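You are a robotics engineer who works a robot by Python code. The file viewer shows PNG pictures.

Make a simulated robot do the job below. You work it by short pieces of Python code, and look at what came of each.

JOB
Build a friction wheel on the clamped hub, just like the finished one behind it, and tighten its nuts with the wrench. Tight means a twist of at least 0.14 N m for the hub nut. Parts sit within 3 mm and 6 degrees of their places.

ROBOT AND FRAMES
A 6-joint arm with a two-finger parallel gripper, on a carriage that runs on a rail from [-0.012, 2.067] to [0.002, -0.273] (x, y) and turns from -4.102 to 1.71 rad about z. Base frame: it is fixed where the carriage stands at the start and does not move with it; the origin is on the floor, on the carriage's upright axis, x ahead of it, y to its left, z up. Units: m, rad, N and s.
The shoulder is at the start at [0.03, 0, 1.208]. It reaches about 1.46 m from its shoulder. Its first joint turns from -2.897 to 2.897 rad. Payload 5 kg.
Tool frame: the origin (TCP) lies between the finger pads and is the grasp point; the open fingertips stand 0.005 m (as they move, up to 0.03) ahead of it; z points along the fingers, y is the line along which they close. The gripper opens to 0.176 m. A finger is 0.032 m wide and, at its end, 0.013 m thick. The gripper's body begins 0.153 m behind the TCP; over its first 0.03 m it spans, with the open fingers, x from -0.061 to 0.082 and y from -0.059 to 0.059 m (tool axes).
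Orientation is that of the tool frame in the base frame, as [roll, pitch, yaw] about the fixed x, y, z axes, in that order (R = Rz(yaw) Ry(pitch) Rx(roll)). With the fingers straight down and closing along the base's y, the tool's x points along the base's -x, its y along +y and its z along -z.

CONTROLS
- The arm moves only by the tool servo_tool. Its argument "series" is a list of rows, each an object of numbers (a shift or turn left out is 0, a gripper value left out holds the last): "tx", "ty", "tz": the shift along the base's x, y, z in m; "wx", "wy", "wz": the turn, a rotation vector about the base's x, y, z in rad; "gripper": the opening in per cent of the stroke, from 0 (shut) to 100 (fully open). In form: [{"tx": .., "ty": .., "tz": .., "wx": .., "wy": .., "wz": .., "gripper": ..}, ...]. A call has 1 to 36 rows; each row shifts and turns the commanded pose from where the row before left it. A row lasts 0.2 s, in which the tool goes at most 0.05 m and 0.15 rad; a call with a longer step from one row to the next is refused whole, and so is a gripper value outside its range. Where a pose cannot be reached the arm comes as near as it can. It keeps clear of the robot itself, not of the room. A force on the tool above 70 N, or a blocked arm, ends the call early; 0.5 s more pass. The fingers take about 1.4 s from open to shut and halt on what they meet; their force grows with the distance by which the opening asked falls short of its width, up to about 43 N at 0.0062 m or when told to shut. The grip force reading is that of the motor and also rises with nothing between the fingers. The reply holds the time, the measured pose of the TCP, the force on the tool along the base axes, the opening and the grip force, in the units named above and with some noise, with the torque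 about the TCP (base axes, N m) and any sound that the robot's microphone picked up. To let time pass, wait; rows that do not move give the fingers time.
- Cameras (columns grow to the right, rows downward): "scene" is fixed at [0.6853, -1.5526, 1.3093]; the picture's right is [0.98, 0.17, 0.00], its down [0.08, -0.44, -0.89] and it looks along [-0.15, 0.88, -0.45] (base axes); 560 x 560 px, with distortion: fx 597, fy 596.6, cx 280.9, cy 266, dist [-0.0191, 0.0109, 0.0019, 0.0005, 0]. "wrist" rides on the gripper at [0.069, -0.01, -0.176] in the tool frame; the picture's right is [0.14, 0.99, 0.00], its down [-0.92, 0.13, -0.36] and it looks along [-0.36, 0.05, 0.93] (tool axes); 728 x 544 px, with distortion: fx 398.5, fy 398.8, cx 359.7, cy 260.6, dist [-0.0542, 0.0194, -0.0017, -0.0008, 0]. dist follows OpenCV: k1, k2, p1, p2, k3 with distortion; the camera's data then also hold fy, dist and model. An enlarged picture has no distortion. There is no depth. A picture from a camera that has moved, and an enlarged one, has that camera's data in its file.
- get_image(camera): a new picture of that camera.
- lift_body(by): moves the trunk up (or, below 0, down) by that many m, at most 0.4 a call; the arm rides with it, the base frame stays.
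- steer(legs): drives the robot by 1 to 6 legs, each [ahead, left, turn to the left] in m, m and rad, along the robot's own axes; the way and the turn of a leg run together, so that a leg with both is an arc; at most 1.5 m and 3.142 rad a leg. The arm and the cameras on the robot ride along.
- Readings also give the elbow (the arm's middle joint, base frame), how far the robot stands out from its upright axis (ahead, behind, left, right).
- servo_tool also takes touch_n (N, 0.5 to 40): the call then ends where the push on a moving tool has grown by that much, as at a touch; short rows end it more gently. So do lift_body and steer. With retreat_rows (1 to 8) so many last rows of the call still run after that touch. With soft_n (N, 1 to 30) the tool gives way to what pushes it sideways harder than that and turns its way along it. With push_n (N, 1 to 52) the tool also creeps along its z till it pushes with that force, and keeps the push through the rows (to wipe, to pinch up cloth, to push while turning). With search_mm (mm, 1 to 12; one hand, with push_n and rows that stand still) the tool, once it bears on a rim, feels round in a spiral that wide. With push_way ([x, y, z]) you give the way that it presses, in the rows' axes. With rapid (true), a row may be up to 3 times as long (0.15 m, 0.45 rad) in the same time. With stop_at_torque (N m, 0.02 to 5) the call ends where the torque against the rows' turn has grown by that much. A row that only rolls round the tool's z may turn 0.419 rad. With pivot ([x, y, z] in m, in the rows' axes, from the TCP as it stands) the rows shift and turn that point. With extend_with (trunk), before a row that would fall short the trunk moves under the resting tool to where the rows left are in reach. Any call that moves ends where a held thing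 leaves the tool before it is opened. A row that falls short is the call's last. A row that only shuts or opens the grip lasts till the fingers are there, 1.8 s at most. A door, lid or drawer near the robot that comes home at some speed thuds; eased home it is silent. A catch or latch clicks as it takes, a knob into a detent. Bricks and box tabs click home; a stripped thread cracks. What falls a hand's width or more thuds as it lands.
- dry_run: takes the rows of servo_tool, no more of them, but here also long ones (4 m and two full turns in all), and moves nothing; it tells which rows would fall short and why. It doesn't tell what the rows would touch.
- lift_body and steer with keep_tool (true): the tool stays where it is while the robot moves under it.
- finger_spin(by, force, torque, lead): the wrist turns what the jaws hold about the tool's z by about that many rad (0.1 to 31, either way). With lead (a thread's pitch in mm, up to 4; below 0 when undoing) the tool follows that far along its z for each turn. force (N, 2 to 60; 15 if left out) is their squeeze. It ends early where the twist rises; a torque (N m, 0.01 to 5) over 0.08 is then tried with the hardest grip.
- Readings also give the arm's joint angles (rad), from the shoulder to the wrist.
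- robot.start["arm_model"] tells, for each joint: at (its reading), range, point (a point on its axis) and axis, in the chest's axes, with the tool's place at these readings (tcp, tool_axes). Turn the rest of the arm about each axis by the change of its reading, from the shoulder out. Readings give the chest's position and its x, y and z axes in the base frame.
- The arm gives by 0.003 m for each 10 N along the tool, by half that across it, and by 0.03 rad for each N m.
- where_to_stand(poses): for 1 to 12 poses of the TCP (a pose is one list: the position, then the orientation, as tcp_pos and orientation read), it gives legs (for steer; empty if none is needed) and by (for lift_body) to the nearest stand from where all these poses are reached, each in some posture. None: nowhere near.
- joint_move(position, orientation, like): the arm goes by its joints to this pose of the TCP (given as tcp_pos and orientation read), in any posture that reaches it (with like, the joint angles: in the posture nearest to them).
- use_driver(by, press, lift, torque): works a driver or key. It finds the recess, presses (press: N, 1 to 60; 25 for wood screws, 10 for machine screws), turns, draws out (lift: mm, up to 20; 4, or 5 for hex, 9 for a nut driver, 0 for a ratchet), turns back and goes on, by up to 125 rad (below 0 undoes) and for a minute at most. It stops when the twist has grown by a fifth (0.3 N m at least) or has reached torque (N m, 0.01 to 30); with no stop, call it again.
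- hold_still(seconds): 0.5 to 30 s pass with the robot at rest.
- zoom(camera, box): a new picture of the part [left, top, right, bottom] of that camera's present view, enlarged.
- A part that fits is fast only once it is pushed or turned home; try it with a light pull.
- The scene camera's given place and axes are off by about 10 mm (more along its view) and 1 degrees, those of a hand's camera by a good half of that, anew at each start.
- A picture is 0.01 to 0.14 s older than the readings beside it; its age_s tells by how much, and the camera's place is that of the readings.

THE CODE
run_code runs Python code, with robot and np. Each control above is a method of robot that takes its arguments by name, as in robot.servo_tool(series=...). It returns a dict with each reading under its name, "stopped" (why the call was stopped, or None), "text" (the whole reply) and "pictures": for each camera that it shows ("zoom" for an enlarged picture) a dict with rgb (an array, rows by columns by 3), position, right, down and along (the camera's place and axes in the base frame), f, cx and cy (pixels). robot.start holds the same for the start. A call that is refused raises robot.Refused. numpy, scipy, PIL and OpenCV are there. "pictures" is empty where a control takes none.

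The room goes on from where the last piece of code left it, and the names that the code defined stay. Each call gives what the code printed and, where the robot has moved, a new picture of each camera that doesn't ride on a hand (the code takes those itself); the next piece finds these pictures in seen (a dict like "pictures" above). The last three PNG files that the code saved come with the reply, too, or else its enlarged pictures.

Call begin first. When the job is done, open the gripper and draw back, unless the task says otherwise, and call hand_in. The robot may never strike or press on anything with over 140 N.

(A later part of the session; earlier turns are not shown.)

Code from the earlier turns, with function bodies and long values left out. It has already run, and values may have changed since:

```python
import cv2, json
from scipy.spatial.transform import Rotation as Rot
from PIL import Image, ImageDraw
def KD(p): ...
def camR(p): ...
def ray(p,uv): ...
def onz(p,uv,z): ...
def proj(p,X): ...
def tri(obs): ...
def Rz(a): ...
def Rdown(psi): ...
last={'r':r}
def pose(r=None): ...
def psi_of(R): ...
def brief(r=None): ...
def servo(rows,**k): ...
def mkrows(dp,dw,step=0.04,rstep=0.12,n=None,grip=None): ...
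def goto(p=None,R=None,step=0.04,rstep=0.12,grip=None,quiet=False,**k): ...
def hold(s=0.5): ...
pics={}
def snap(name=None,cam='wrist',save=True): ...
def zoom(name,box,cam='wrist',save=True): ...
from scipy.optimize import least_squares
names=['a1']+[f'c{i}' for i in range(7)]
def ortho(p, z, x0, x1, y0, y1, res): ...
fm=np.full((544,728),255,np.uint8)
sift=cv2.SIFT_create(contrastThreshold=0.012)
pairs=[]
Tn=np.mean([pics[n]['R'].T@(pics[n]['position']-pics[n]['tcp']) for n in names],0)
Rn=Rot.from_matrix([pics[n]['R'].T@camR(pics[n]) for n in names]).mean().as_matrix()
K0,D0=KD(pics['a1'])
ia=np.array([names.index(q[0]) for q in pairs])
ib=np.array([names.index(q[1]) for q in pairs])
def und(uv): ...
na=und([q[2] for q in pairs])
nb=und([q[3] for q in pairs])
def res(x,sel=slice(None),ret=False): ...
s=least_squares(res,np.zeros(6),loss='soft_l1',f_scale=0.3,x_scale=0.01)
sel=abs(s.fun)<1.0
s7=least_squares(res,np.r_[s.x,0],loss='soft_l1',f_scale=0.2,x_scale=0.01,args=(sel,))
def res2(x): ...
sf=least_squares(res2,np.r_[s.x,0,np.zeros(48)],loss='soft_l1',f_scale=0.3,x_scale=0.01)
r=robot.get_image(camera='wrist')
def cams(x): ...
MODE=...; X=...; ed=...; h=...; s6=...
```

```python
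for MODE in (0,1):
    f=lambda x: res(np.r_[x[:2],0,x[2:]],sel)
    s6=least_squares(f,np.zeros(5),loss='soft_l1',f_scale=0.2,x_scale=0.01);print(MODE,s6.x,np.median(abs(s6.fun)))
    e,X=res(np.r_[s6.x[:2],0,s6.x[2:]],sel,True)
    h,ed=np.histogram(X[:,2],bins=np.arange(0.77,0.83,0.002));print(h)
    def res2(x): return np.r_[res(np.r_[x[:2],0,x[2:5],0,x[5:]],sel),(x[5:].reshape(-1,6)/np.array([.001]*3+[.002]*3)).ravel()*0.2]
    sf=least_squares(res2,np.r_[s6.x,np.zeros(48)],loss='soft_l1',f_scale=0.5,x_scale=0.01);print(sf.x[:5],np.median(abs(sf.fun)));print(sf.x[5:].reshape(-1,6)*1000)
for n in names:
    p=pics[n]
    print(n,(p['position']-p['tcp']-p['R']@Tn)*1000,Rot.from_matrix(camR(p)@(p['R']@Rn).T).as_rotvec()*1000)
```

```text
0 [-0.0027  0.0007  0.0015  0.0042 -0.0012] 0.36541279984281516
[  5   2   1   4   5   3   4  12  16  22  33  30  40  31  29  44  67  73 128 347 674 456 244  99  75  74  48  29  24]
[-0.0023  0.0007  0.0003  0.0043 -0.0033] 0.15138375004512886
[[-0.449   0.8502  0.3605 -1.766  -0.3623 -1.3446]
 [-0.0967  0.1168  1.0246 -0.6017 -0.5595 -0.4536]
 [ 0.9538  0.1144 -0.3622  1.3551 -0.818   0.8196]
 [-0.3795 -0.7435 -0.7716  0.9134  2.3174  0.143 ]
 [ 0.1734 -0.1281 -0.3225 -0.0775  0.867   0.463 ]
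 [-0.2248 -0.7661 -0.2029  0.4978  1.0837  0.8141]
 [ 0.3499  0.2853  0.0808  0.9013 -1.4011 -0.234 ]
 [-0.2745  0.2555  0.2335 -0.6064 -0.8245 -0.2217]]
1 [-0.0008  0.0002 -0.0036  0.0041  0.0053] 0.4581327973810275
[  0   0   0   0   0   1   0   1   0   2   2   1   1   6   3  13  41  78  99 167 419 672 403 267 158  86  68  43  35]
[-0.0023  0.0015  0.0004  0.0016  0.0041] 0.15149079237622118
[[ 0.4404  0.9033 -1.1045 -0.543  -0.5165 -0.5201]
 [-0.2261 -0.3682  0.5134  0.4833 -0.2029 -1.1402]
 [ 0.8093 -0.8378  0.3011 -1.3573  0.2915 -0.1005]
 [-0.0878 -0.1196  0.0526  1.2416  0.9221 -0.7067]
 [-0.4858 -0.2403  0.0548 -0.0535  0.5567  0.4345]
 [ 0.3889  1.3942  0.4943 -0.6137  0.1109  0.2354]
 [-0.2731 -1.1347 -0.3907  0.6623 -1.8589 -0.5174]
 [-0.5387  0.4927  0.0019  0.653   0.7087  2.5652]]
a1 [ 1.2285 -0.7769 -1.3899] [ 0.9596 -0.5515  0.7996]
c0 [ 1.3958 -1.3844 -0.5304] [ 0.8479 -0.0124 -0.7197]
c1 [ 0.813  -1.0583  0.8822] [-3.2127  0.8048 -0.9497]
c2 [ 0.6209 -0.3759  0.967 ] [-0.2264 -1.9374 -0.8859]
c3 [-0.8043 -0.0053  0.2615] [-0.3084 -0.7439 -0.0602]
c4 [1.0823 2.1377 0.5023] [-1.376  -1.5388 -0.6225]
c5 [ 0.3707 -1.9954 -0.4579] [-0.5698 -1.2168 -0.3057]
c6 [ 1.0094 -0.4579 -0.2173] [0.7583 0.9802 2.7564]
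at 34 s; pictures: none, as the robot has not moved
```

```python
def Rv(v): return Rot.from_rotvec(np.array(v,float)).as_matrix()
goto([0.64,-0.85,1.04],Rdown(np.radians(-90)),quiet=True)
views=[([0.62,-0.80,1.0],-90,[-0.45,0,0]),([0.62,-0.86,1.0],-90,[0.45,0,0]),([0.66,-0.86,1.0],0,[0,0.5,0]),([0.56,-0.86,0.98],0,[0,-0.35,0]),([0.66,-0.92,1.0],0,[0.45,0.2,0]),([0.66,-0.78,1.0],0,[-0.45,0.2,0])]
for i,(P,ps,t) in enumerate(views):
    goto(P,Rv(t)@Rdown(np.radians(ps)),quiet=True); hold(1.0); brief()
    snap(f'd{i}',save=False)
im=np.vstack([np.hstack([pics[f'd{i}']['rgb'] for i in (j,j+1)]) for j in (0,2,4)])
Image.fromarray(im).save('m1.png')
```

```text
t 39.7 p [ 0.6208 -0.8019  1.0001] psi -90.1 zax [-0.0002 -0.4332 -0.9013] F [0.1, 0.4, -0.2] T [0.0, 0.03, 0.03] op 0.1758 gf 0.1 stop: None
t 42.9 p [ 0.6207 -0.8587  1.0009] psi -89.6 zax [-0.0037  0.4349 -0.9004] F [-0.8, -0.5, 0.0] T [0.05, 0.01, 0.01] op 0.1758 gf 0.0 stop: None
t 47.2 p [ 0.6593 -0.8606  0.9984] psi -0.3 zax [-0.4786 -0.0009 -0.8781] F [0.5, -1.0, 0.4] T [0.02, -0.01, 0.03] op 0.1758 gf 0.1 stop: None
t 50.2 p [ 0.5608 -0.8591  0.9801] psi -0.1 zax [ 0.3373  0.0001 -0.9414] F [0.1, 0.4, -0.2] T [0.02, 0.03, 0.0] op 0.1758 gf 0.1 stop: None
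t 53.0 p [ 0.6594 -0.9215  0.9999] psi 0.1 zax [-0.1883  0.4293 -0.8833] F [0.5, 0.6, 0.3] T [0.02, -0.02, -0.01] op 0.1758 gf 0.0 stop: None
t 56.0 p [ 0.6596 -0.7799  1.0004] psi 0.0 zax [-0.1908 -0.424  -0.8854] F [0.2, 0.6, 0.4] T [0.02, -0.02, 0.02] op 0.1758 gf 0.1 stop: None
at 56 s; pictures: scene, m1.png
```

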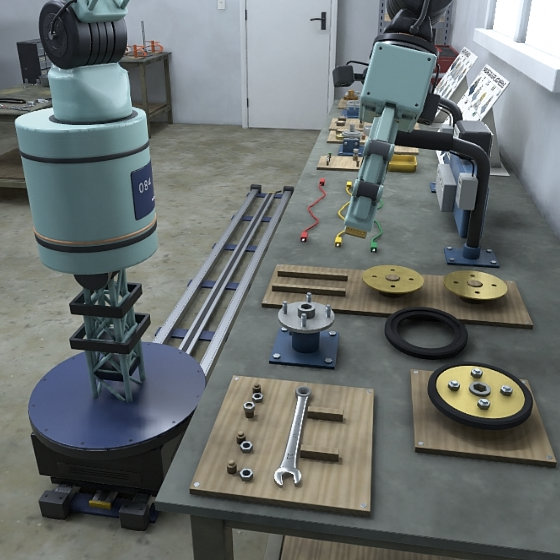

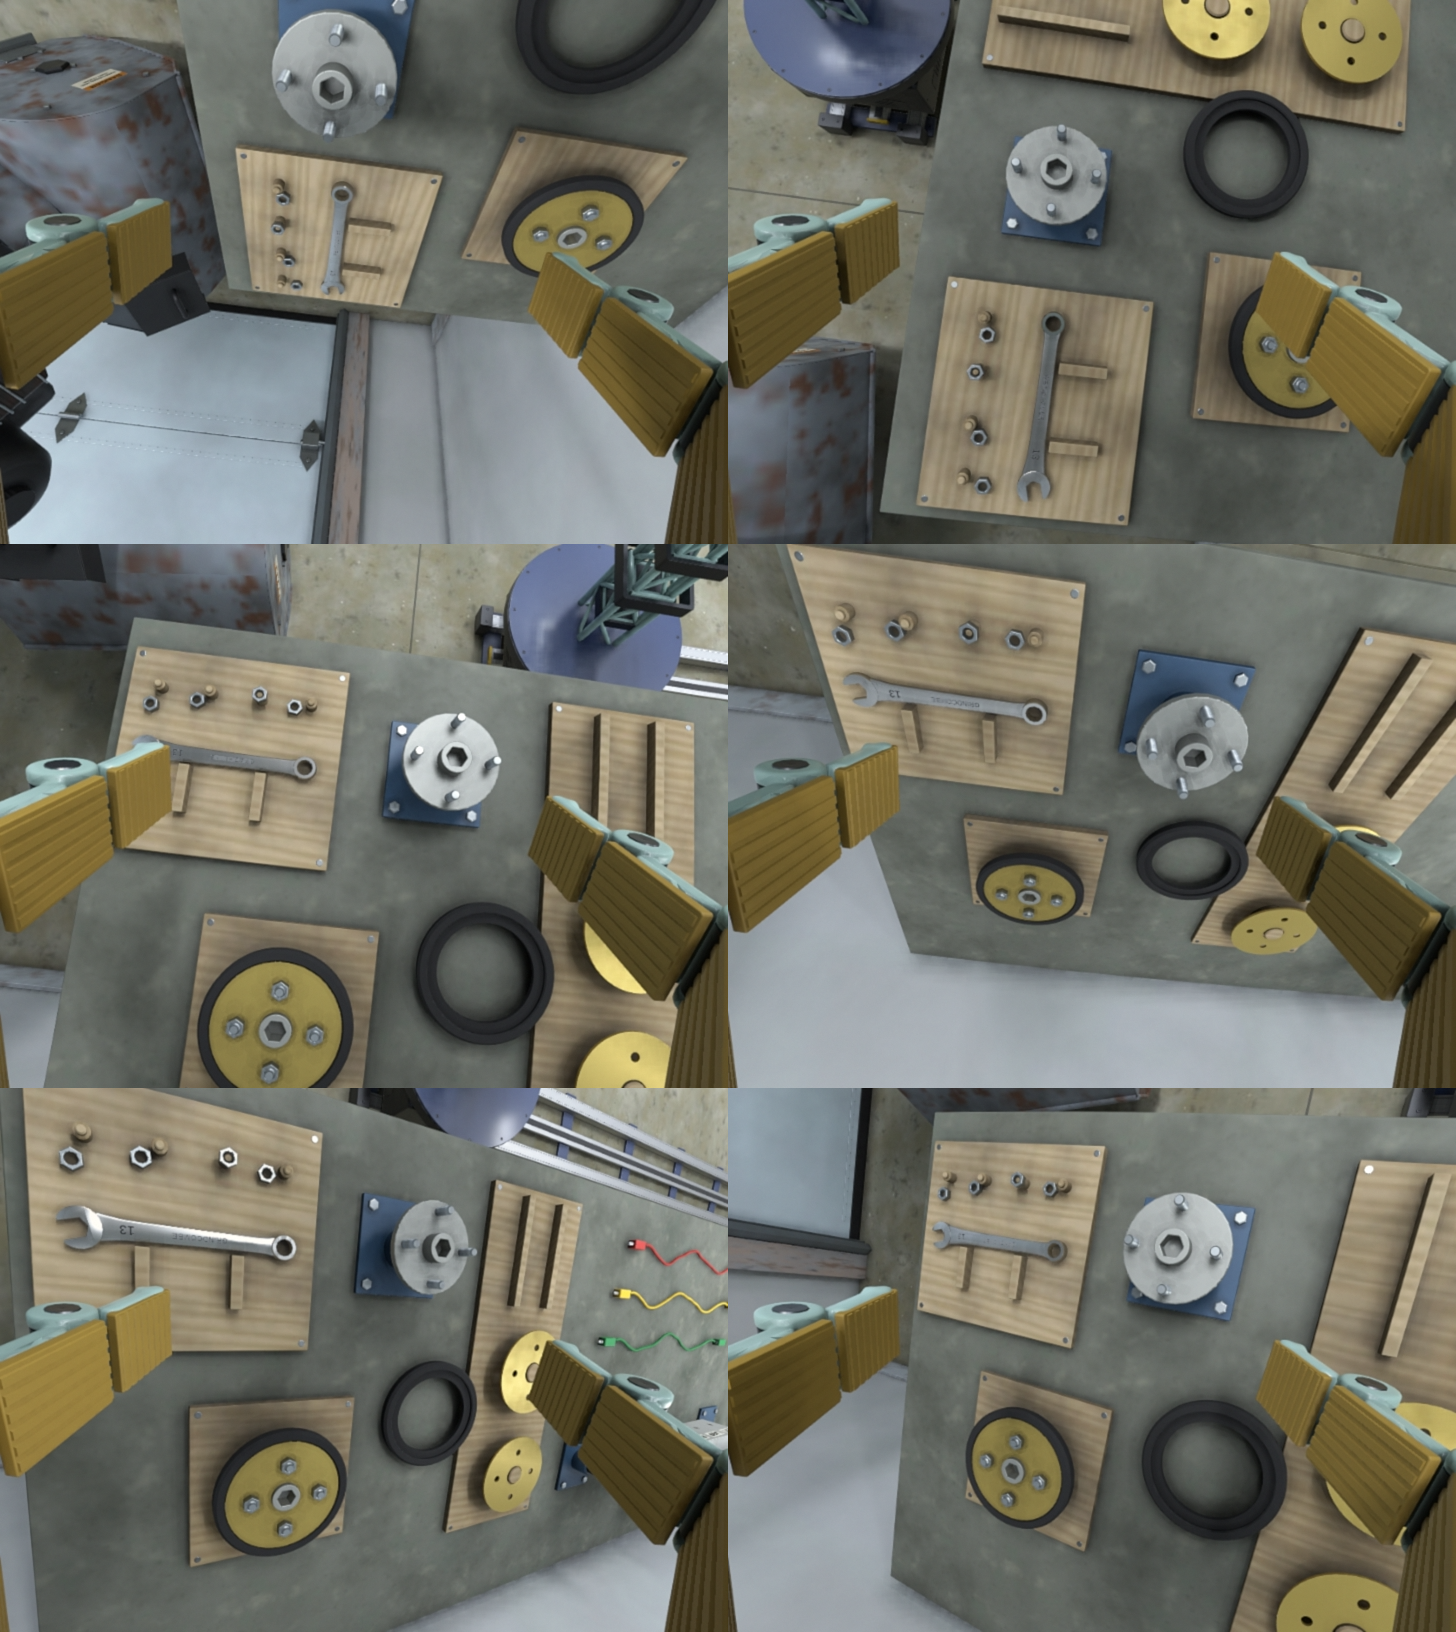

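```python
goto([0.62,-0.80,1.0],Rdown(0))
names=['a1']+[f'c{i}' for i in range(7)]+[f'd{i}' for i in range(6)]
def feats(p,box=box,z=0.81,mask=fm):
    im,u,v=ortho(p,z,*box)
    m=cv2.remap(mask,u,v,cv2.INTER_NEAREST); m=cv2.erode(m,np.ones((11,11),np.uint8))
    kp,de=sift.detectAndCompute(cv2.cvtColor(im,cv2.COLOR_RGB2GRAY),m)
    pt=np.array([k.pt for k in kp])-0.25
    W=np.c_[box[0]+pt[:,1]*box[4],box[2]+pt[:,0]*box[4],np.full(len(pt),z)]
    return (proj(p,W),de,W,np.array([k.size for k in kp]),np.array([k.angle for k in kp]))
F={n:feats(pics[n]) for n in names}
pairs=[]
for i,a in enumerate(names):
    for b in names[i+1:]:
        for m1,m2 in cv2.BFMatcher().knnMatch(F[a][1],F[b][1],k=2):
            q,t=m1.queryIdx,m1.trainIdx
            da=abs((F[a][4][q]-F[b][4][t]+180)%360-180)
            if m1.distance<0.7*m2.distance and np.linalg.norm(F[a][2][q]-F[b][2][t])<0.04 and da<20 and F[a][3][q]<16:
                pairs.append((a,b,F[a][0][q],F[b][0][t],q,t))
print(len(pairs))
ia=np.array([names.index(q[0]) for q in pairs]);ib=np.array([names.index(q[1]) for q in pairs])
na=und([q[2] for q in pairs]);nb=und([q[3] for q in pairs])
Tn=np.mean([pics[n]['R'].T@(pics[n]['position']-pics[n]['tcp']) for n in names],0)
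Rn=Rot.from_matrix([pics[n]['R'].T@camR(pics[n]) for n in names]).mean().as_matrix()
print(Tn,Rn.T)
def base(p,MODE):
    R1,o1=camR(p),np.array(p['position']); R2,o2=p['R']@Rn,p['tcp']+p['R']@Tn
    if MODE==0: return R1,o1
    if MODE==1: return R2,o2
    return Rot.from_matrix([R1,R2]).mean().as_matrix(),(o1+o2)/2
def cams(x):
    C=[];Rr=[]
    for i,n in enumerate(names):
        p=pics[n]; Rc,o=BS[i]
        o=o+p['R']@x[:3]; Rc=Rc@Rv(x[3:6])
        if len(x)>7:
            d=x[7+6*i:13+6*i]; dR=Rv(d[3:])
            o=p['tcp']+d[:3]+dR@(o-p['tcp']); Rc=dR@Rc
        C.append(o);Rr.append(Rc)
    return np.array(C),np.array(Rr)
N=len(names)
for MODE in (0,1,2):
    BS=[base(pics[n],MODE) for n in names]
    def res2(x,sel): return np.r_[res(x,sel),x[6]/0.002*0.3,(x[7:].reshape(-1,6)/np.array([.0008]*3+[.0012]*3)).ravel()*0.3]
    sf=least_squares(res2,np.zeros(7+6*N),loss='soft_l1',f_scale=0.5,x_scale=0.01,args=(slice(None),))
    sel=abs(res(sf.x))<0.8
    sf=least_squares(res2,sf.x,x_scale=0.01,args=(sel,))
    d=sf.x[7:].reshape(-1,6)*1000
    print(MODE,sf.x[:7],np.median(abs(sf.fun)),sel.sum(),'rms',np.sqrt((d**2).mean(0)))
    e,X=res(sf.x,sel,True)
    h,ed=np.histogram(X[:,2],bins=np.arange(0.79,0.83,0.001));print(h)
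print(d)
```

```text
t 57.5 p [ 0.62   -0.7992  0.9994] psi 0.2 zax [-0.001  -0.0076 -1.    ] F [-0.1, 0.1, 0.5] T [0.04, 0.0, -0.01] op 0.1758 gf 0.0 stop: None
9559
[ 0.0695 -0.0103 -0.1774] [[ 0.138   0.9904 -0.0003]
 [-0.923   0.1285 -0.3627]
 [-0.3591  0.0504  0.9319]]
0 [-0.0015  0.001   0.0012 -0.0008  0.0025  0.0012 -0.0044] 0.1449211998567189 8618 rms [0.6348 0.6636 0.6451 0.9134 0.9489 0.6464]
[   6    2    1    5    1    7   15    8   12   29   68  165   93   72   75   98  149  282  592 1726 2219  826  369  199  171  134  144   97   62
   58   68  125  115   43   31   29   21    6    9]
1 [-0.0014  0.0011  0.002  -0.0004  0.0025  0.0015 -0.0037] 0.144659063731954 8602 rms [0.4452 0.6758 0.4416 0.9856 0.7427 1.1035]
[   3    2    4    2    5   10    8    9   20   40  133  129   73   75   92  123  197  457 1021 2478 1283  512  273  158  143  155  111   72   59
   63   86  129   83   40   29   28   10    7    5]
2 [-0.0015  0.0011  0.0017 -0.0005  0.0025  0.0014 -0.0037] 0.14430147676124186 8604 rms [0.4052 0.3742 0.3507 0.7263 0.6396 0.6919]
[   4    1    6    2    4    8   10    8   17   31   99  161   79   65   89  112  173  354  794 2266 1675  633  303  177  152  149  126   80   57
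   63   78  124  101   42   31   28   16    4    6]
[[-0.0829  0.7319 -0.0693 -0.8651 -0.1909 -1.0022]
 [-0.2355 -0.3459  0.7819  0.6569 -0.0766 -0.6816]
 [ 0.9841 -0.4354 -0.2829  0.6106 -0.7672 -0.038 ]
 [-0.3711 -0.47   -0.5144  0.7585  0.8249 -0.7058]
 [-0.2167 -0.2519 -0.342  -0.8948 -0.4742  0.0463]
 [-0.1711  0.1318  0.0882 -0.1809  0.0129  0.3427]
 [ 0.2124 -0.0914 -0.1751  0.0083 -0.7554 -0.5791]
 [-0.3478  0.4777  0.2115 -0.1026 -0.1212  0.9941]
 [-0.3013 -0.2402  0.4589 -0.3235  0.1232  0.9195]
 [ 0.1984 -0.0546  0.1123  0.814   0.3164 -0.8247]
 [ 0.7969  0.2173 -0.106  -0.1717  1.3382  0.273 ]
 [-0.0365  0.5764 -0.2163 -0.1453 -1.0752  0.7237]
 [-0.3346  0.1085  0.3996  1.4482  0.2044  0.9881]
 [-0.0943 -0.3543 -0.3465 -1.224   0.7077 -0.4361]]
at 58 s; pictures: scene
```

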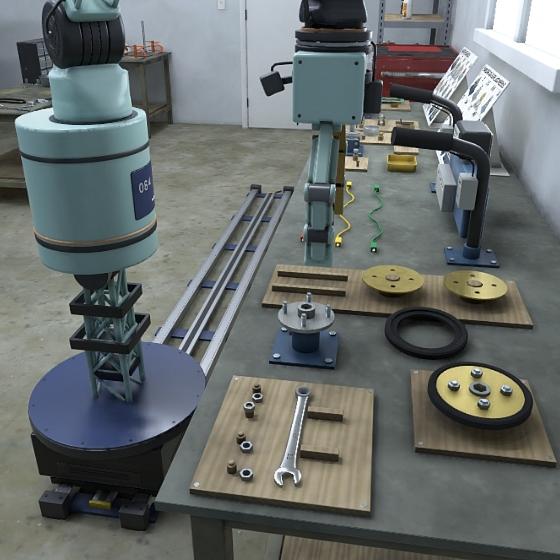

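```python
XM=sf.x[:7].copy()
Tc=Tn+XM[:3]; Rcam=Rn@Rv(XM[3:6]); FS=1/(1+XM[6])
print(Tc,Rcam.T,FS)
def setcam(p,o,Rc):
    q=dict(p); q['position']=np.array(o); q['right'],q['down'],q['along']=Rc.T
    if not p.get('cal'):
        q['f']=p['f']*FS; q['fy']=p.get('fy',p['f'])*FS; q['cal']=True
    q['Rt']=Rc@Rcam.T; q['pt']=q['position']-q['Rt']@Tc
    return q
def cal(p):
    Rc,o=base(p,2)
    return setcam(p,o+p['R']@XM[:3],Rc@Rv(XM[3:6]))
Cs,Rs=cams(sf.x)
V={n:setcam(pics[n],Cs[i],Rs[i]) for i,n in enumerate(names)}
# tracks
par={}
def find(a):
    while par.setdefault(a,a)!=a: a=par[a]
    return a
for q,ok in zip(pairs,sel):
    if ok: par[find((q[0],q[4]))]=find((q[1],q[5]))
tr={}
for k in list(par): tr.setdefault(find(k),[]).append(k)
MP=[];MD=[];MI=[]
for t in tr.values():
    if len({a for a,_ in t})<3 or len({a for a,_ in t})<len(t): continue
    X,e=tri([(V[a],F[a][0][i]) for a,i in t])
    if np.abs(e).max()<0.7:
        for a,i in t: MD.append(F[a][1][i]);MI.append(len(MP))
        MP.append(X)
MP=np.array(MP);MD=np.array(MD);MI=np.array(MI);print(len(MP))
im,_,_=ortho(V['a1'],0.81,0.46,1.0,-1.14,-0.45,0.0005)
im=im.copy()
for X in MP: cv2.circle(im,(int((X[1]+1.14)/0.0005),int((X[0]-0.46)/0.0005)),2,(255,0,0) if X[2]>0.815 else (0,255,0),-1)
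for x in np.arange(0.5,1.0,0.05): cv2.putText(im,'%.2f'%x,(0,int((x-0.46)/0.0005)),0,0.5,(255,255,255)); cv2.line(im,(0,int((x-0.46)/0.0005)),(15,int((x-0.46)/0.0005)),(255,255,255))
for y in np.arange(-1.1,-0.45,0.05): cv2.putText(im,'%.2f'%y,(int((y+1.14)/0.0005),25),0,0.5,(255,255,255)); cv2.line(im,(int((y+1.14)/0.0005),0),(int((y+1.14)/0.0005),15),(255,255,255))
Image.fromarray(im).save('m1.png')
```

```text
[ 0.0679 -0.0091 -0.1757] [[ 0.1376  0.9905 -0.0032]
 [-0.923   0.127  -0.3631]
 [-0.3593  0.0529  0.9317]] 1.0036960079949957
587
at 58 s; pictures: m1.png
```

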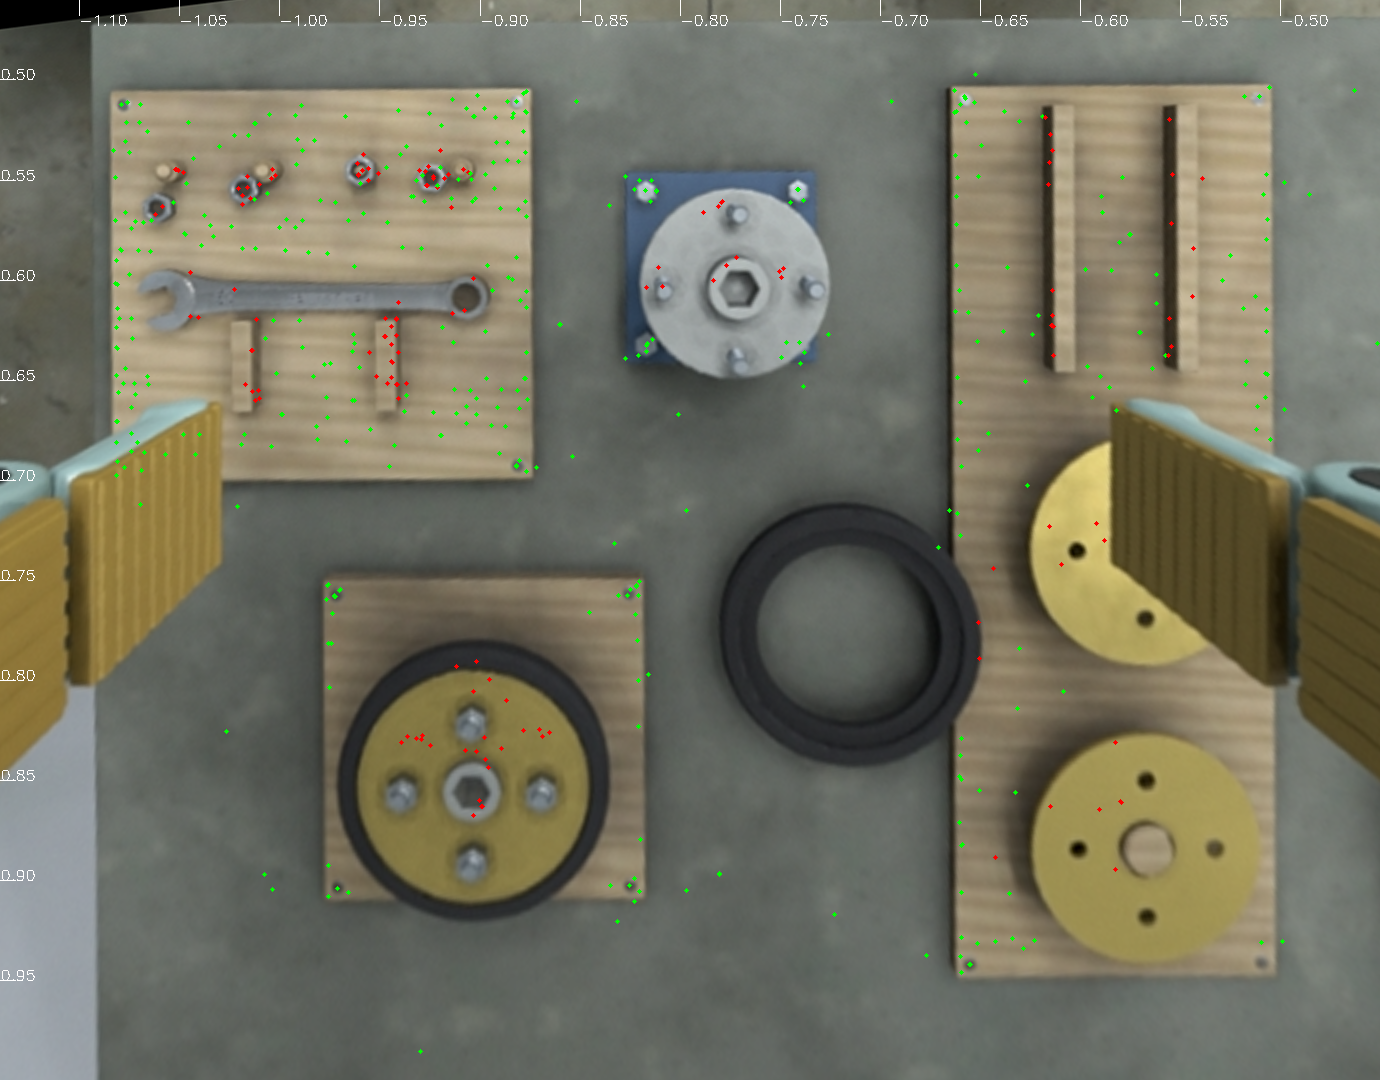

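```python
def localize(p,mask=fm,verbose=True):
    f=feats(p,mask=mask)
    uvp=proj(p,MP)
    ok=[];uv=[]
    from scipy.spatial import cKDTree
    T=cKDTree(f[0])
    infront=((MP-p['position'])@p['along'])/np.linalg.norm(MP-p['position'],axis=1)>0.6
    for j in np.where(infront)[0]:
        c=T.query_ball_point(uvp[j],5.0)
        if not c: continue
        D=MD[MI==j]
        d=np.linalg.norm(f[1][c][:,None,:]-D[None],axis=2).min(1)
        k=d.argmin()
        if d[k]<230: ok.append(j);uv.append(f[0][c[k]])
    if len(ok)<12:
        if verbose: print('loc: few',len(ok))
        return p
    X=MP[ok];uv=np.array(uv);Rc=camR(p);o=p['position'];t=p['pt']
    def mk(x):
        dR=Rv(x[3:]); return setcam(p,t+x[:3]+dR@(o-t),dR@Rc)
    def rr(x): return np.r_[(proj(mk(x),X)-uv).ravel(),0.4*x/np.array([.0004]*3+[.0008]*3)]
    s=least_squares(rr,np.zeros(6),loss='soft_l1',f_scale=0.5,x_scale=0.001)
    if verbose: print('loc n',len(ok),'med',np.round(np.median(abs(s.fun)),2),'d',np.round(s.x*1000,2))
    return mk(s.x)
def look(name,wait=0.8,save=False,loc=True,mask=fm):
    if wait: hold(wait)
    p=cal(snap())
    if loc: p=localize(p,mask)
    V[name]=p; last['v']=p
    if save: Image.fromarray(p['rgb']).save(name+'.png')
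    return p
def zoomat(name,X,halfw,save=False,v=None):
    v=v or last['v']
    c=proj(v,X); d=np.dot(np.array(X)-v['position'],v['along']); h=halfw*400/d
    hw=max(h*728/544,20);hh=hw*544/728
    c=np.array([np.clip(c[0],hw,728-hw),np.clip(c[1],hh,544-hh)])
    r=robot.zoom(camera='wrist',box=[int(round(x)) for x in (c[0]-hw,c[1]-hh,c[0]+hw,c[1]+hh)])
    p=dict(r['pictures']['zoom']); p=setcam(p,v['position'],camR(v)); V[name]=p
    if save: Image.fromarray(p['rgb']).save(name+'.png')
    return p
HUB=np.array([0.597,-0.779,0.87])
goto([0.63,-0.78,0.95],Rdown(0),quiet=True); look('e0'); zoomat('h0',HUB,0.052,True)
goto([0.56,-0.78,0.95],Rdown(0),quiet=True); look('e1'); zoomat('h1',HUB,0.052,True)
goto([0.60,-0.80,0.95],Rdown(np.radians(-90)),quiet=True); look('e2'); zoomat('h2',HUB,0.052,True)
print({k:v for k,v in V['h2'].items() if k!='rgb'})
```

```text
loc n 193 med 0.23 d [-0.17  0.9  -0.33 -1.34 -0.28 -0.19]
loc n 173 med 0.22 d [ 0.32 -0.07 -0.34 -0.33 -1.05  0.89]
loc n 157 med 0.18 d [-0.66  0.28 -0.26 -0.55  0.66  0.5 ]
{'position': array([ 0.5905, -0.7312,  1.1244]), 'right': array([0.9903, 0.1392, 0.0032]), 'down': array([ 0.1282, -0.9201,  0.3701]), 'along': array([ 0.0545, -0.3661, -0.929 ]), 'f': np.float64(1311.8306824494593), 'cx': 367.5, 'cy': 528.1, 'age_s': 0.041, 'fy': np.float64(1311.8306824494593), 'cal': True, 'Rt': array([[-0.0016,  1.    ,  0.0011],
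       [ 1.    ,  0.0016, -0.0074],
       [-0.0074,  0.0011, -1.    ]]), 'pt': array([ 0.5999, -0.8004,  0.9491])}
at 65 s; pictures: scene, h0.png, h1.png, h2.png
```

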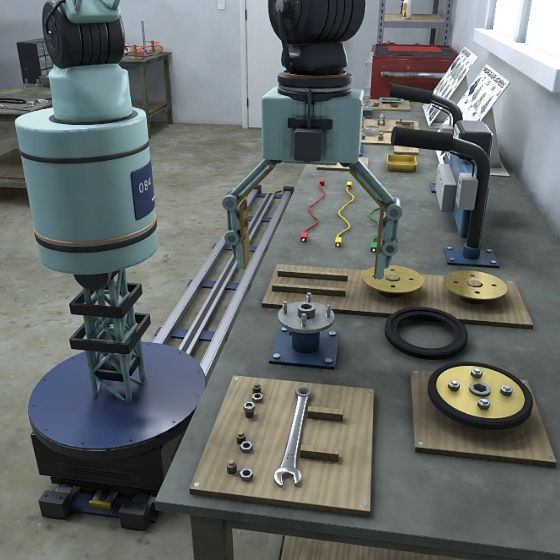

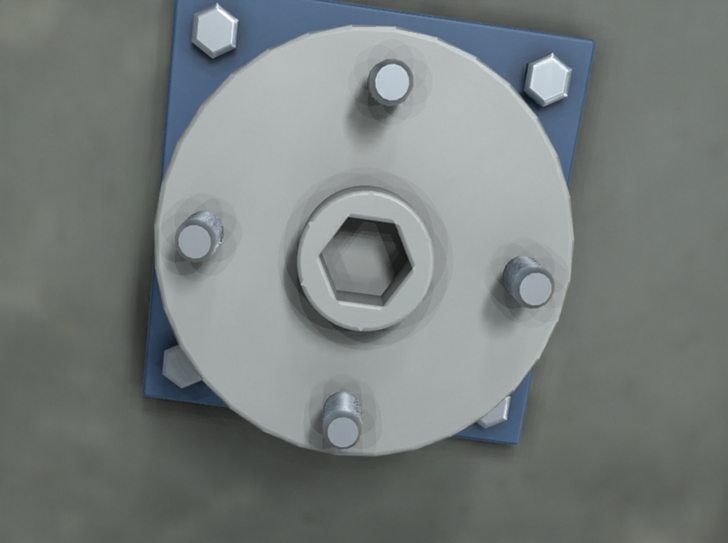

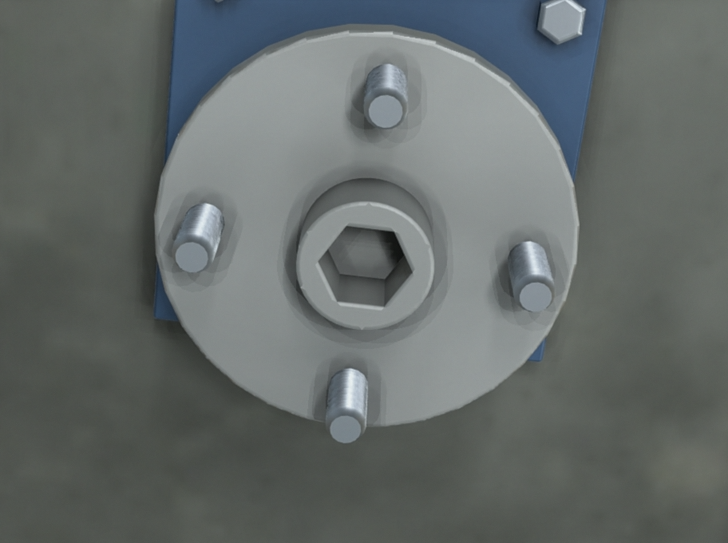

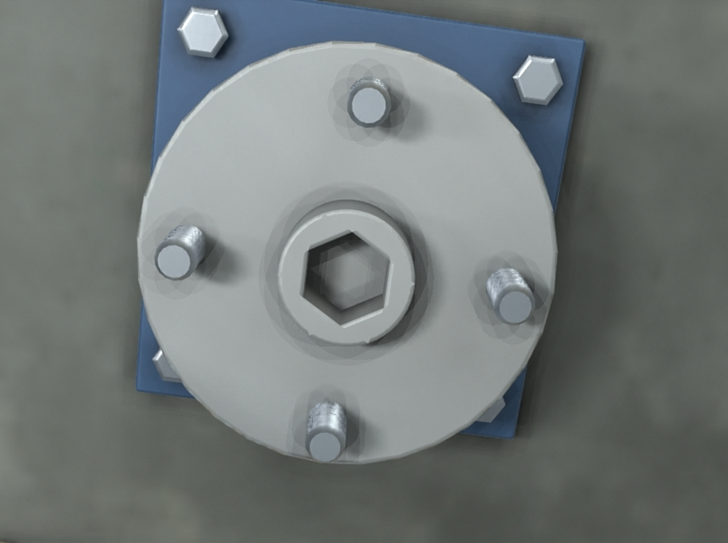

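```python
from scipy.ndimage import map_coordinates,gaussian_filter
def circ(c,r,n=(0,0),N=72,th=None):
    th=np.linspace(0,2*np.pi,N,endpoint=False) if th is None else th
    Rr=Rv([n[0],n[1],0])
    return np.array(c)+np.c_[r*np.cos(th),r*np.sin(th),0*th]@Rr.T
def chan(p,mode):
    k='_g'+mode
    if k not in p:
        a=p['rgb'].astype(float)
        g={'gray':a.mean(2),'yel':(a[...,0]+a[...,1])/2-a[...,2],'log':60*np.log(a.mean(2)+5),'gb':a[...,1]-a[...,2]*0.5-a[...,0]*0.5,'blue':a[...,2]}[mode]
        p[k]=gaussian_filter(g,0.8)
    return p[k]
def edges(p,P,Pout,sw,sign,mode,thr):
    uv=proj(p,P); 
    tg=np.roll(uv,-1,0)-np.roll(uv,1,0); nr=np.c_[tg[:,1],-tg[:,0]]; nr/=np.linalg.norm(nr,axis=1)[:,None]
    nr*=np.sign(((proj(p,Pout)-uv)*nr).sum(1))[:,None]
    s=np.arange(-sw-1,sw+1.01,0.25)
    q=uv[:,None]+nr[:,None]*s[None,:,None]
    g=map_coordinates(chan(p,mode),[q[...,1],q[...,0]],order=1,mode='nearest')
    d=(g[:,8:]-g[:,:-8])/2; d=abs(d) if sign==0 else d*sign
    k=d.argmax(1); ss=s[4:-4][k]
    H,W=p['rgb'].shape[:2]
    ok=(d.max(1)>thr)&(k>0)&(k<d.shape[1]-1)&(uv[:,0]>3)&(uv[:,0]<W-4)&(uv[:,1]>3)&(uv[:,1]<H-4)
    return uv+nr*ss[:,None],nr,ok
def fitcirc(views,c,r,n=(0,0),free='xyzr',sws=(8,4,2.5),sign=0,mode='gray',thr=2,N=90,arc=None,quiet=False):
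    x=np.r_[c,r,n].astype(float); idx=[{'x':0,'y':1,'z':2,'r':3,'a':4,'b':5}[k] for k in free]
    for sw in sws:
        E=[]
        for v in views:
            p=V[v]; P=circ(x[:3],x[3],x[4:],N)
            e,nr,ok=edges(p,P,circ(x[:3],x[3]*1.05,x[4:],N),sw,sign,mode,thr)
            if arc is not None: ok&=arc(p,P,x[:3])
            E.append((p,e,nr,ok))
        def rr(y):
            z=x.copy();z[idx]=y; P=circ(z[:3],z[3],z[4:],N)
            return np.concatenate([((proj(p,P)-e)*nr).sum(1)[ok] for p,e,nr,ok in E])
        s=least_squares(rr,x[idx],loss='cauchy',f_scale=max(0.4,sw/5),x_scale=0.001); x[idx]=s.x
    if not quiet: print('circle',np.round(x[:3],5),'r %.5f'%x[3],'tilt',np.round(np.degrees(x[4:]),2),'n',len(s.fun),'med %.2f'%np.median(abs(s.fun)),'in',int((abs(s.fun)<1).sum()))
    return x
def draw(v,items,name=None,scale=1):
    p=V[v]; im=p['rgb'].copy()
    if scale!=1: im=cv2.resize(im,None,fx=scale,fy=scale,interpolation=cv2.INTER_CUBIC)
    for P in items:
        P=np.array(P)
        if P.ndim==1 and len(P)==6: P=circ(P[:3],P[3],P[4:],48)
        for u in proj(p,P.reshape(-1,3)):
            u=(u+0.5)*scale-0.5
            if np.all(abs(u)<5000): cv2.circle(im,(int(round(u[0])),int(round(u[1]))),1,(255,0,0),-1)
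    if name: Image.fromarray(im).save(name+'.png')
    return im
hv=['h0','h1','h2']
obs={'xm':[(392,80),(385,111),(174,262)],'yp':[(535,289),(535,297),(369,105)],'xp':[(343,432),(345,429),(516,307)],'ym':[(195,242),(191,256),(325,447)]}
ST={}
for k,o in obs.items():
    X,e=tri([(V[v],u) for v,u in zip(hv,o)]); print(k,X,e)
    ST[k]=fitcirc(hv,X,0.003,sws=(3,2,1.5),sign=-1,N=40)
X,e=tri([(V[v],u) for v,u in zip(hv,[(365,261),(365,265),(346,277)])]);print(X,e)
far=lambda p,P,c: ((P-c)[:,:2]@(c-p['position'])[:2])>0
BOSS=fitcirc(hv,X,0.013,sign=0,sws=(4,2,2))
FL=fitcirc(hv,X-[0,0,0.014],0.0415,sign=-1)
print(np.mean([s[:3] for s in ST.values()],0))
for v in hv: draw(v,list(ST.values())+[BOSS,FL],v)
```

```text
xm [ 0.5617 -0.7794  0.8811] [array([-1.3,  1.4]), array([-0.1,  0.3]), array([-1.6, -1.3])]
circle [ 0.5617 -0.7794  0.8808] r 0.00297 tilt [0. 0.] n 120 med 0.39 in 109
yp [ 0.5937 -0.7472  0.8809] [array([-0.6,  0.1]), array([0. , 0.3]), array([-0.4, -0.6])]
circle [ 0.5936 -0.7472  0.8809] r 0.00297 tilt [0. 0.] n 119 med 0.45 in 116
xp [ 0.6259 -0.779   0.8809] [array([-1.2,  0.3]), array([0.1, 0.6]), array([-0.8, -1.2])]
circle [ 0.6257 -0.779   0.881 ] r 0.00297 tilt [0. 0.] n 120 med 0.26 in 116
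ym [ 0.594  -0.8113  0.8806] [array([-1.6, -0.4]), array([0.2, 1. ]), array([-0.5, -1.4])]
circle [ 0.5939 -0.8112  0.8809] r 0.00296 tilt [0. 0.] n 115 med 0.29 in 110
[ 0.5938 -0.7791  0.8749] [array([-0.4,  0.3]), array([0.1, 0. ]), array([-0.4, -0.2])]
circle [ 0.5939 -0.7791  0.8753] r 0.01296 tilt [0. 0.] n 269 med 0.46 in 218
circle [ 0.5938 -0.7792  0.8615] r 0.04174 tilt [0. 0.] n 267 med 0.61 in 209
[ 0.5938 -0.7792  0.8809]
at 65 s; pictures: h0.png, h1.png, h2.png
```

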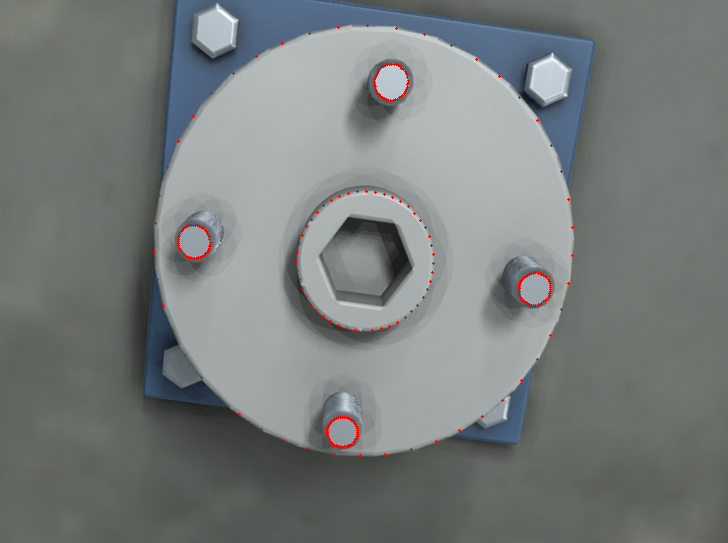

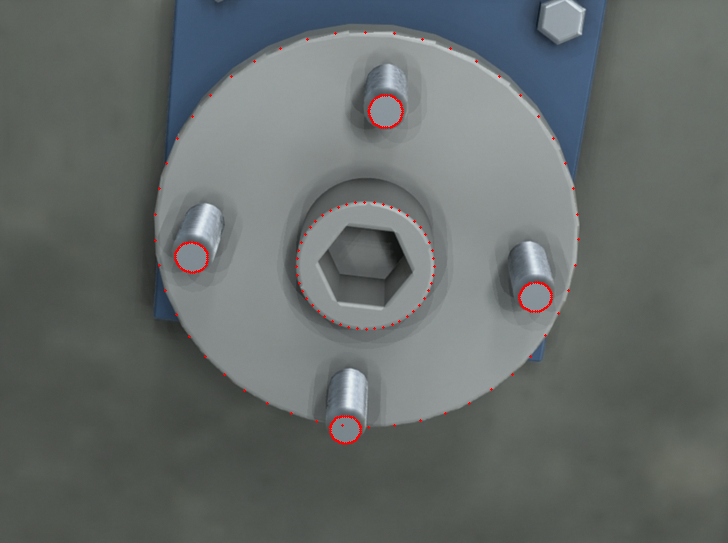

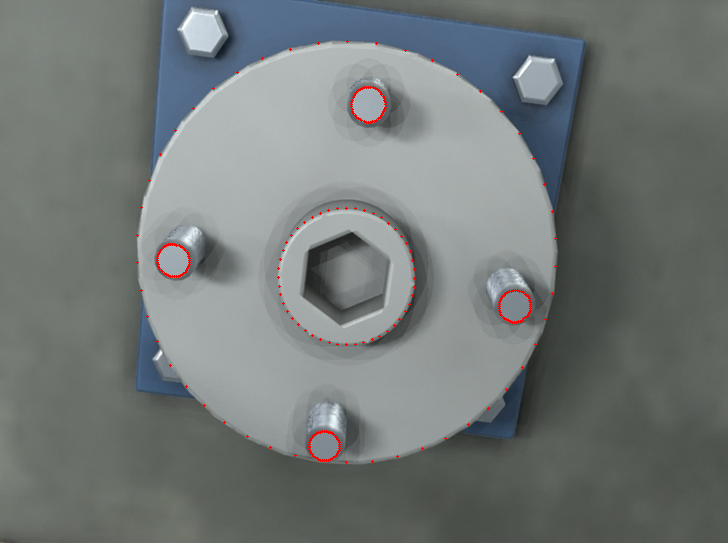

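```python
HUB=np.array([0.5938,-0.7792,0.8615]); HANG=np.radians(0.33)
FW=np.array([0.825,-0.897,0.85]); RG=np.array([0.772,-0.718,0.82])
goto([0.70,-0.80,0.96],Rdown(0),quiet=True); look('e3'); zoomat('f0',FW,0.07); zoomat('r0',RG,0.07)
goto([0.82,-0.86,0.96],Rdown(0),quiet=True); look('e4'); zoomat('f1',FW,0.07); zoomat('r1',RG,0.07)
goto([0.80,-0.84,0.96],Rdown(np.radians(90)),quiet=True); look('e5',save=True); zoomat('f2',FW,0.07); zoomat('r2',RG,0.07)
def mosaic(ns,name,cols=2,ims=None):
    ims=ims or [V[n]['rgb'] for n in ns]
    h=max(i.shape[0] for i in ims);w=max(i.shape[1] for i in ims)
    out=np.zeros((h*((len(ims)+cols-1)//cols),w*cols,3),np.uint8)
    for k,i in enumerate(ims): out[h*(k//cols):h*(k//cols)+i.shape[0],w*(k%cols):w*(k%cols)+i.shape[1]]=i
    Image.fromarray(out).save(name+'.png')
mosaic(['f0','r0','f1','r1','f2','r2'],'m1')
```

```text
loc n 150 med 0.24 d [-0.1  -0.57 -0.52 -0.33  0.16  0.03]
loc n 28 med 0.33 d [ 0.57 -0.52 -0.79 -0.19 -0.19  0.35]
loc n 148 med 0.22 d [ 0.96 -0.1  -0.54  0.9  -1.43  0.22]
at 75 s; pictures: scene, e5.png, m1.png
```

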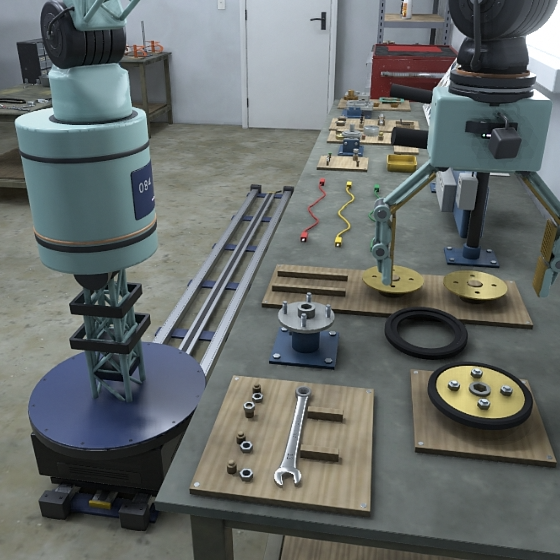

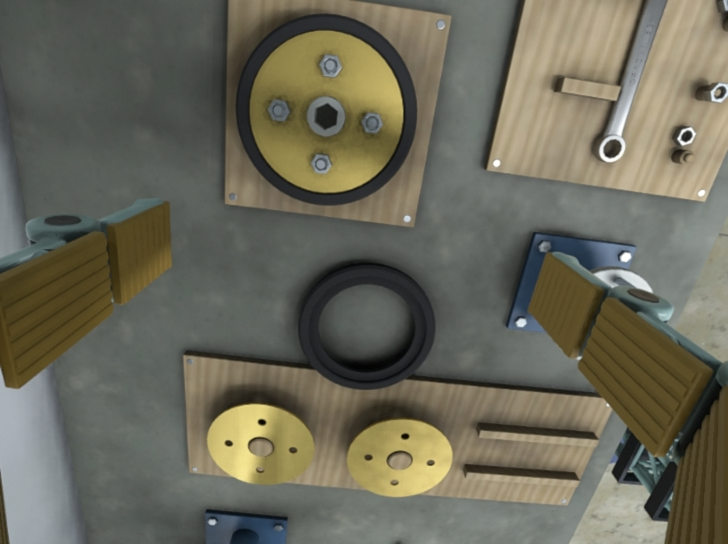

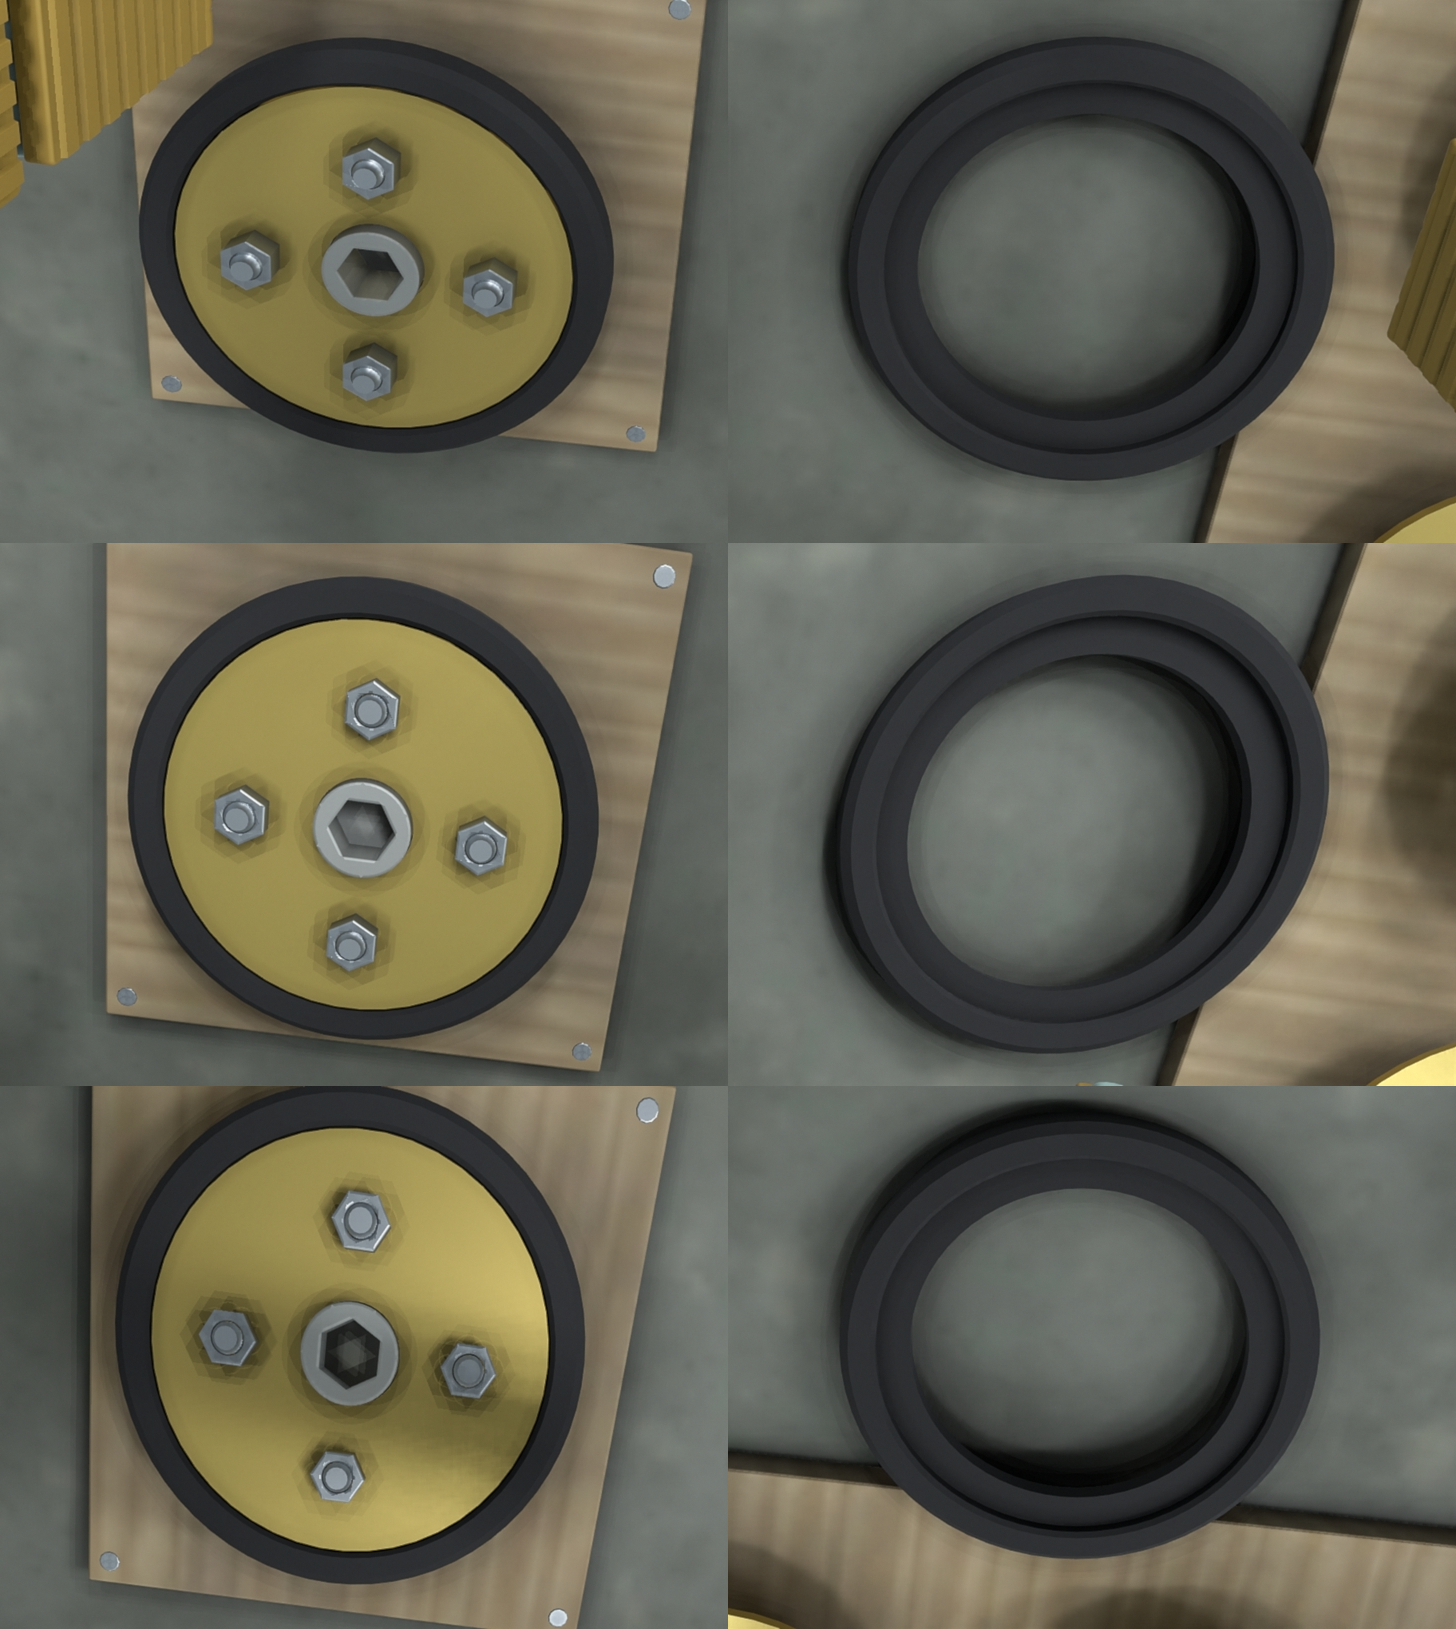

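```python
fv=['f0','f1','f2']
X,e=tri([(V[v],u) for v,u in zip(fv,[(370,274),(362,287),(350,267)])]);print(X,e)
fb=fitcirc(fv,X,0.013,sws=(4,2,2))
fp=fitcirc(fv,X-[0,0,0.004],0.053,sign=-1,mode='yel',sws=(12,5,2))
X,e=tri([(V[v],u) for v,u in zip(fv,[(365,177),(370,169),(469,285)])]);print(X,e)
fs=fitcirc(fv,X,0.003,sign=-1,sws=(3,2,1.5),N=40)
rv=['r0','r1','r2']
# ring: recess top edge
for v,pts in zip(rv,[[(156,262),(577,262),(368,80),(360,456)],[(148,310),(572,250),(390,67),(330,480)],[(148,250),(562,255),(355,72),(350,446)]]):
    print(onz(V[v],pts,0.82))
ims=[np.clip((V[v]['rgb'].astype(float)-20)*4,0,255).astype(np.uint8) for v in rv+['f0']]
mosaic(None,'m1',ims=ims)
```

```text
[ 0.8297 -0.8981  0.8466] [array([-0.4, -0.1]), array([-0.7, -1. ]), array([-1.2,  1.1])]
circle [ 0.8297 -0.898   0.8468] r 0.01296 tilt [0. 0.] n 270 med 0.28 in 244
circle [ 0.8297 -0.898   0.8428] r 0.05350 tilt [0. 0.] n 267 med 0.37 in 237
[ 0.7978 -0.8982  0.8511] [array([-0.2,  0.4]), array([-0. , -1.5]), array([-1.1,  0.2])]
circle [ 0.798  -0.8983  0.8513] r 0.00297 tilt [0. 0.] n 108 med 0.26 in 97
[[ 0.7771 -0.7713  0.82  ]
 [ 0.7619 -0.6621  0.82  ]
 [ 0.7206 -0.7268  0.82  ]
 [ 0.8281 -0.7059  0.82  ]]
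[[ 0.7884 -0.771   0.82  ]
 [ 0.7575 -0.663   0.82  ]
 [ 0.721  -0.7254  0.82  ]
 [ 0.8282 -0.7076  0.82  ]]
[[ 0.8284 -0.7161  0.82  ]
 [ 0.7212 -0.729   0.82  ]
 [ 0.7821 -0.7732  0.82  ]
 [ 0.7676 -0.6617  0.82  ]]
at 75 s; pictures: m1.png
```

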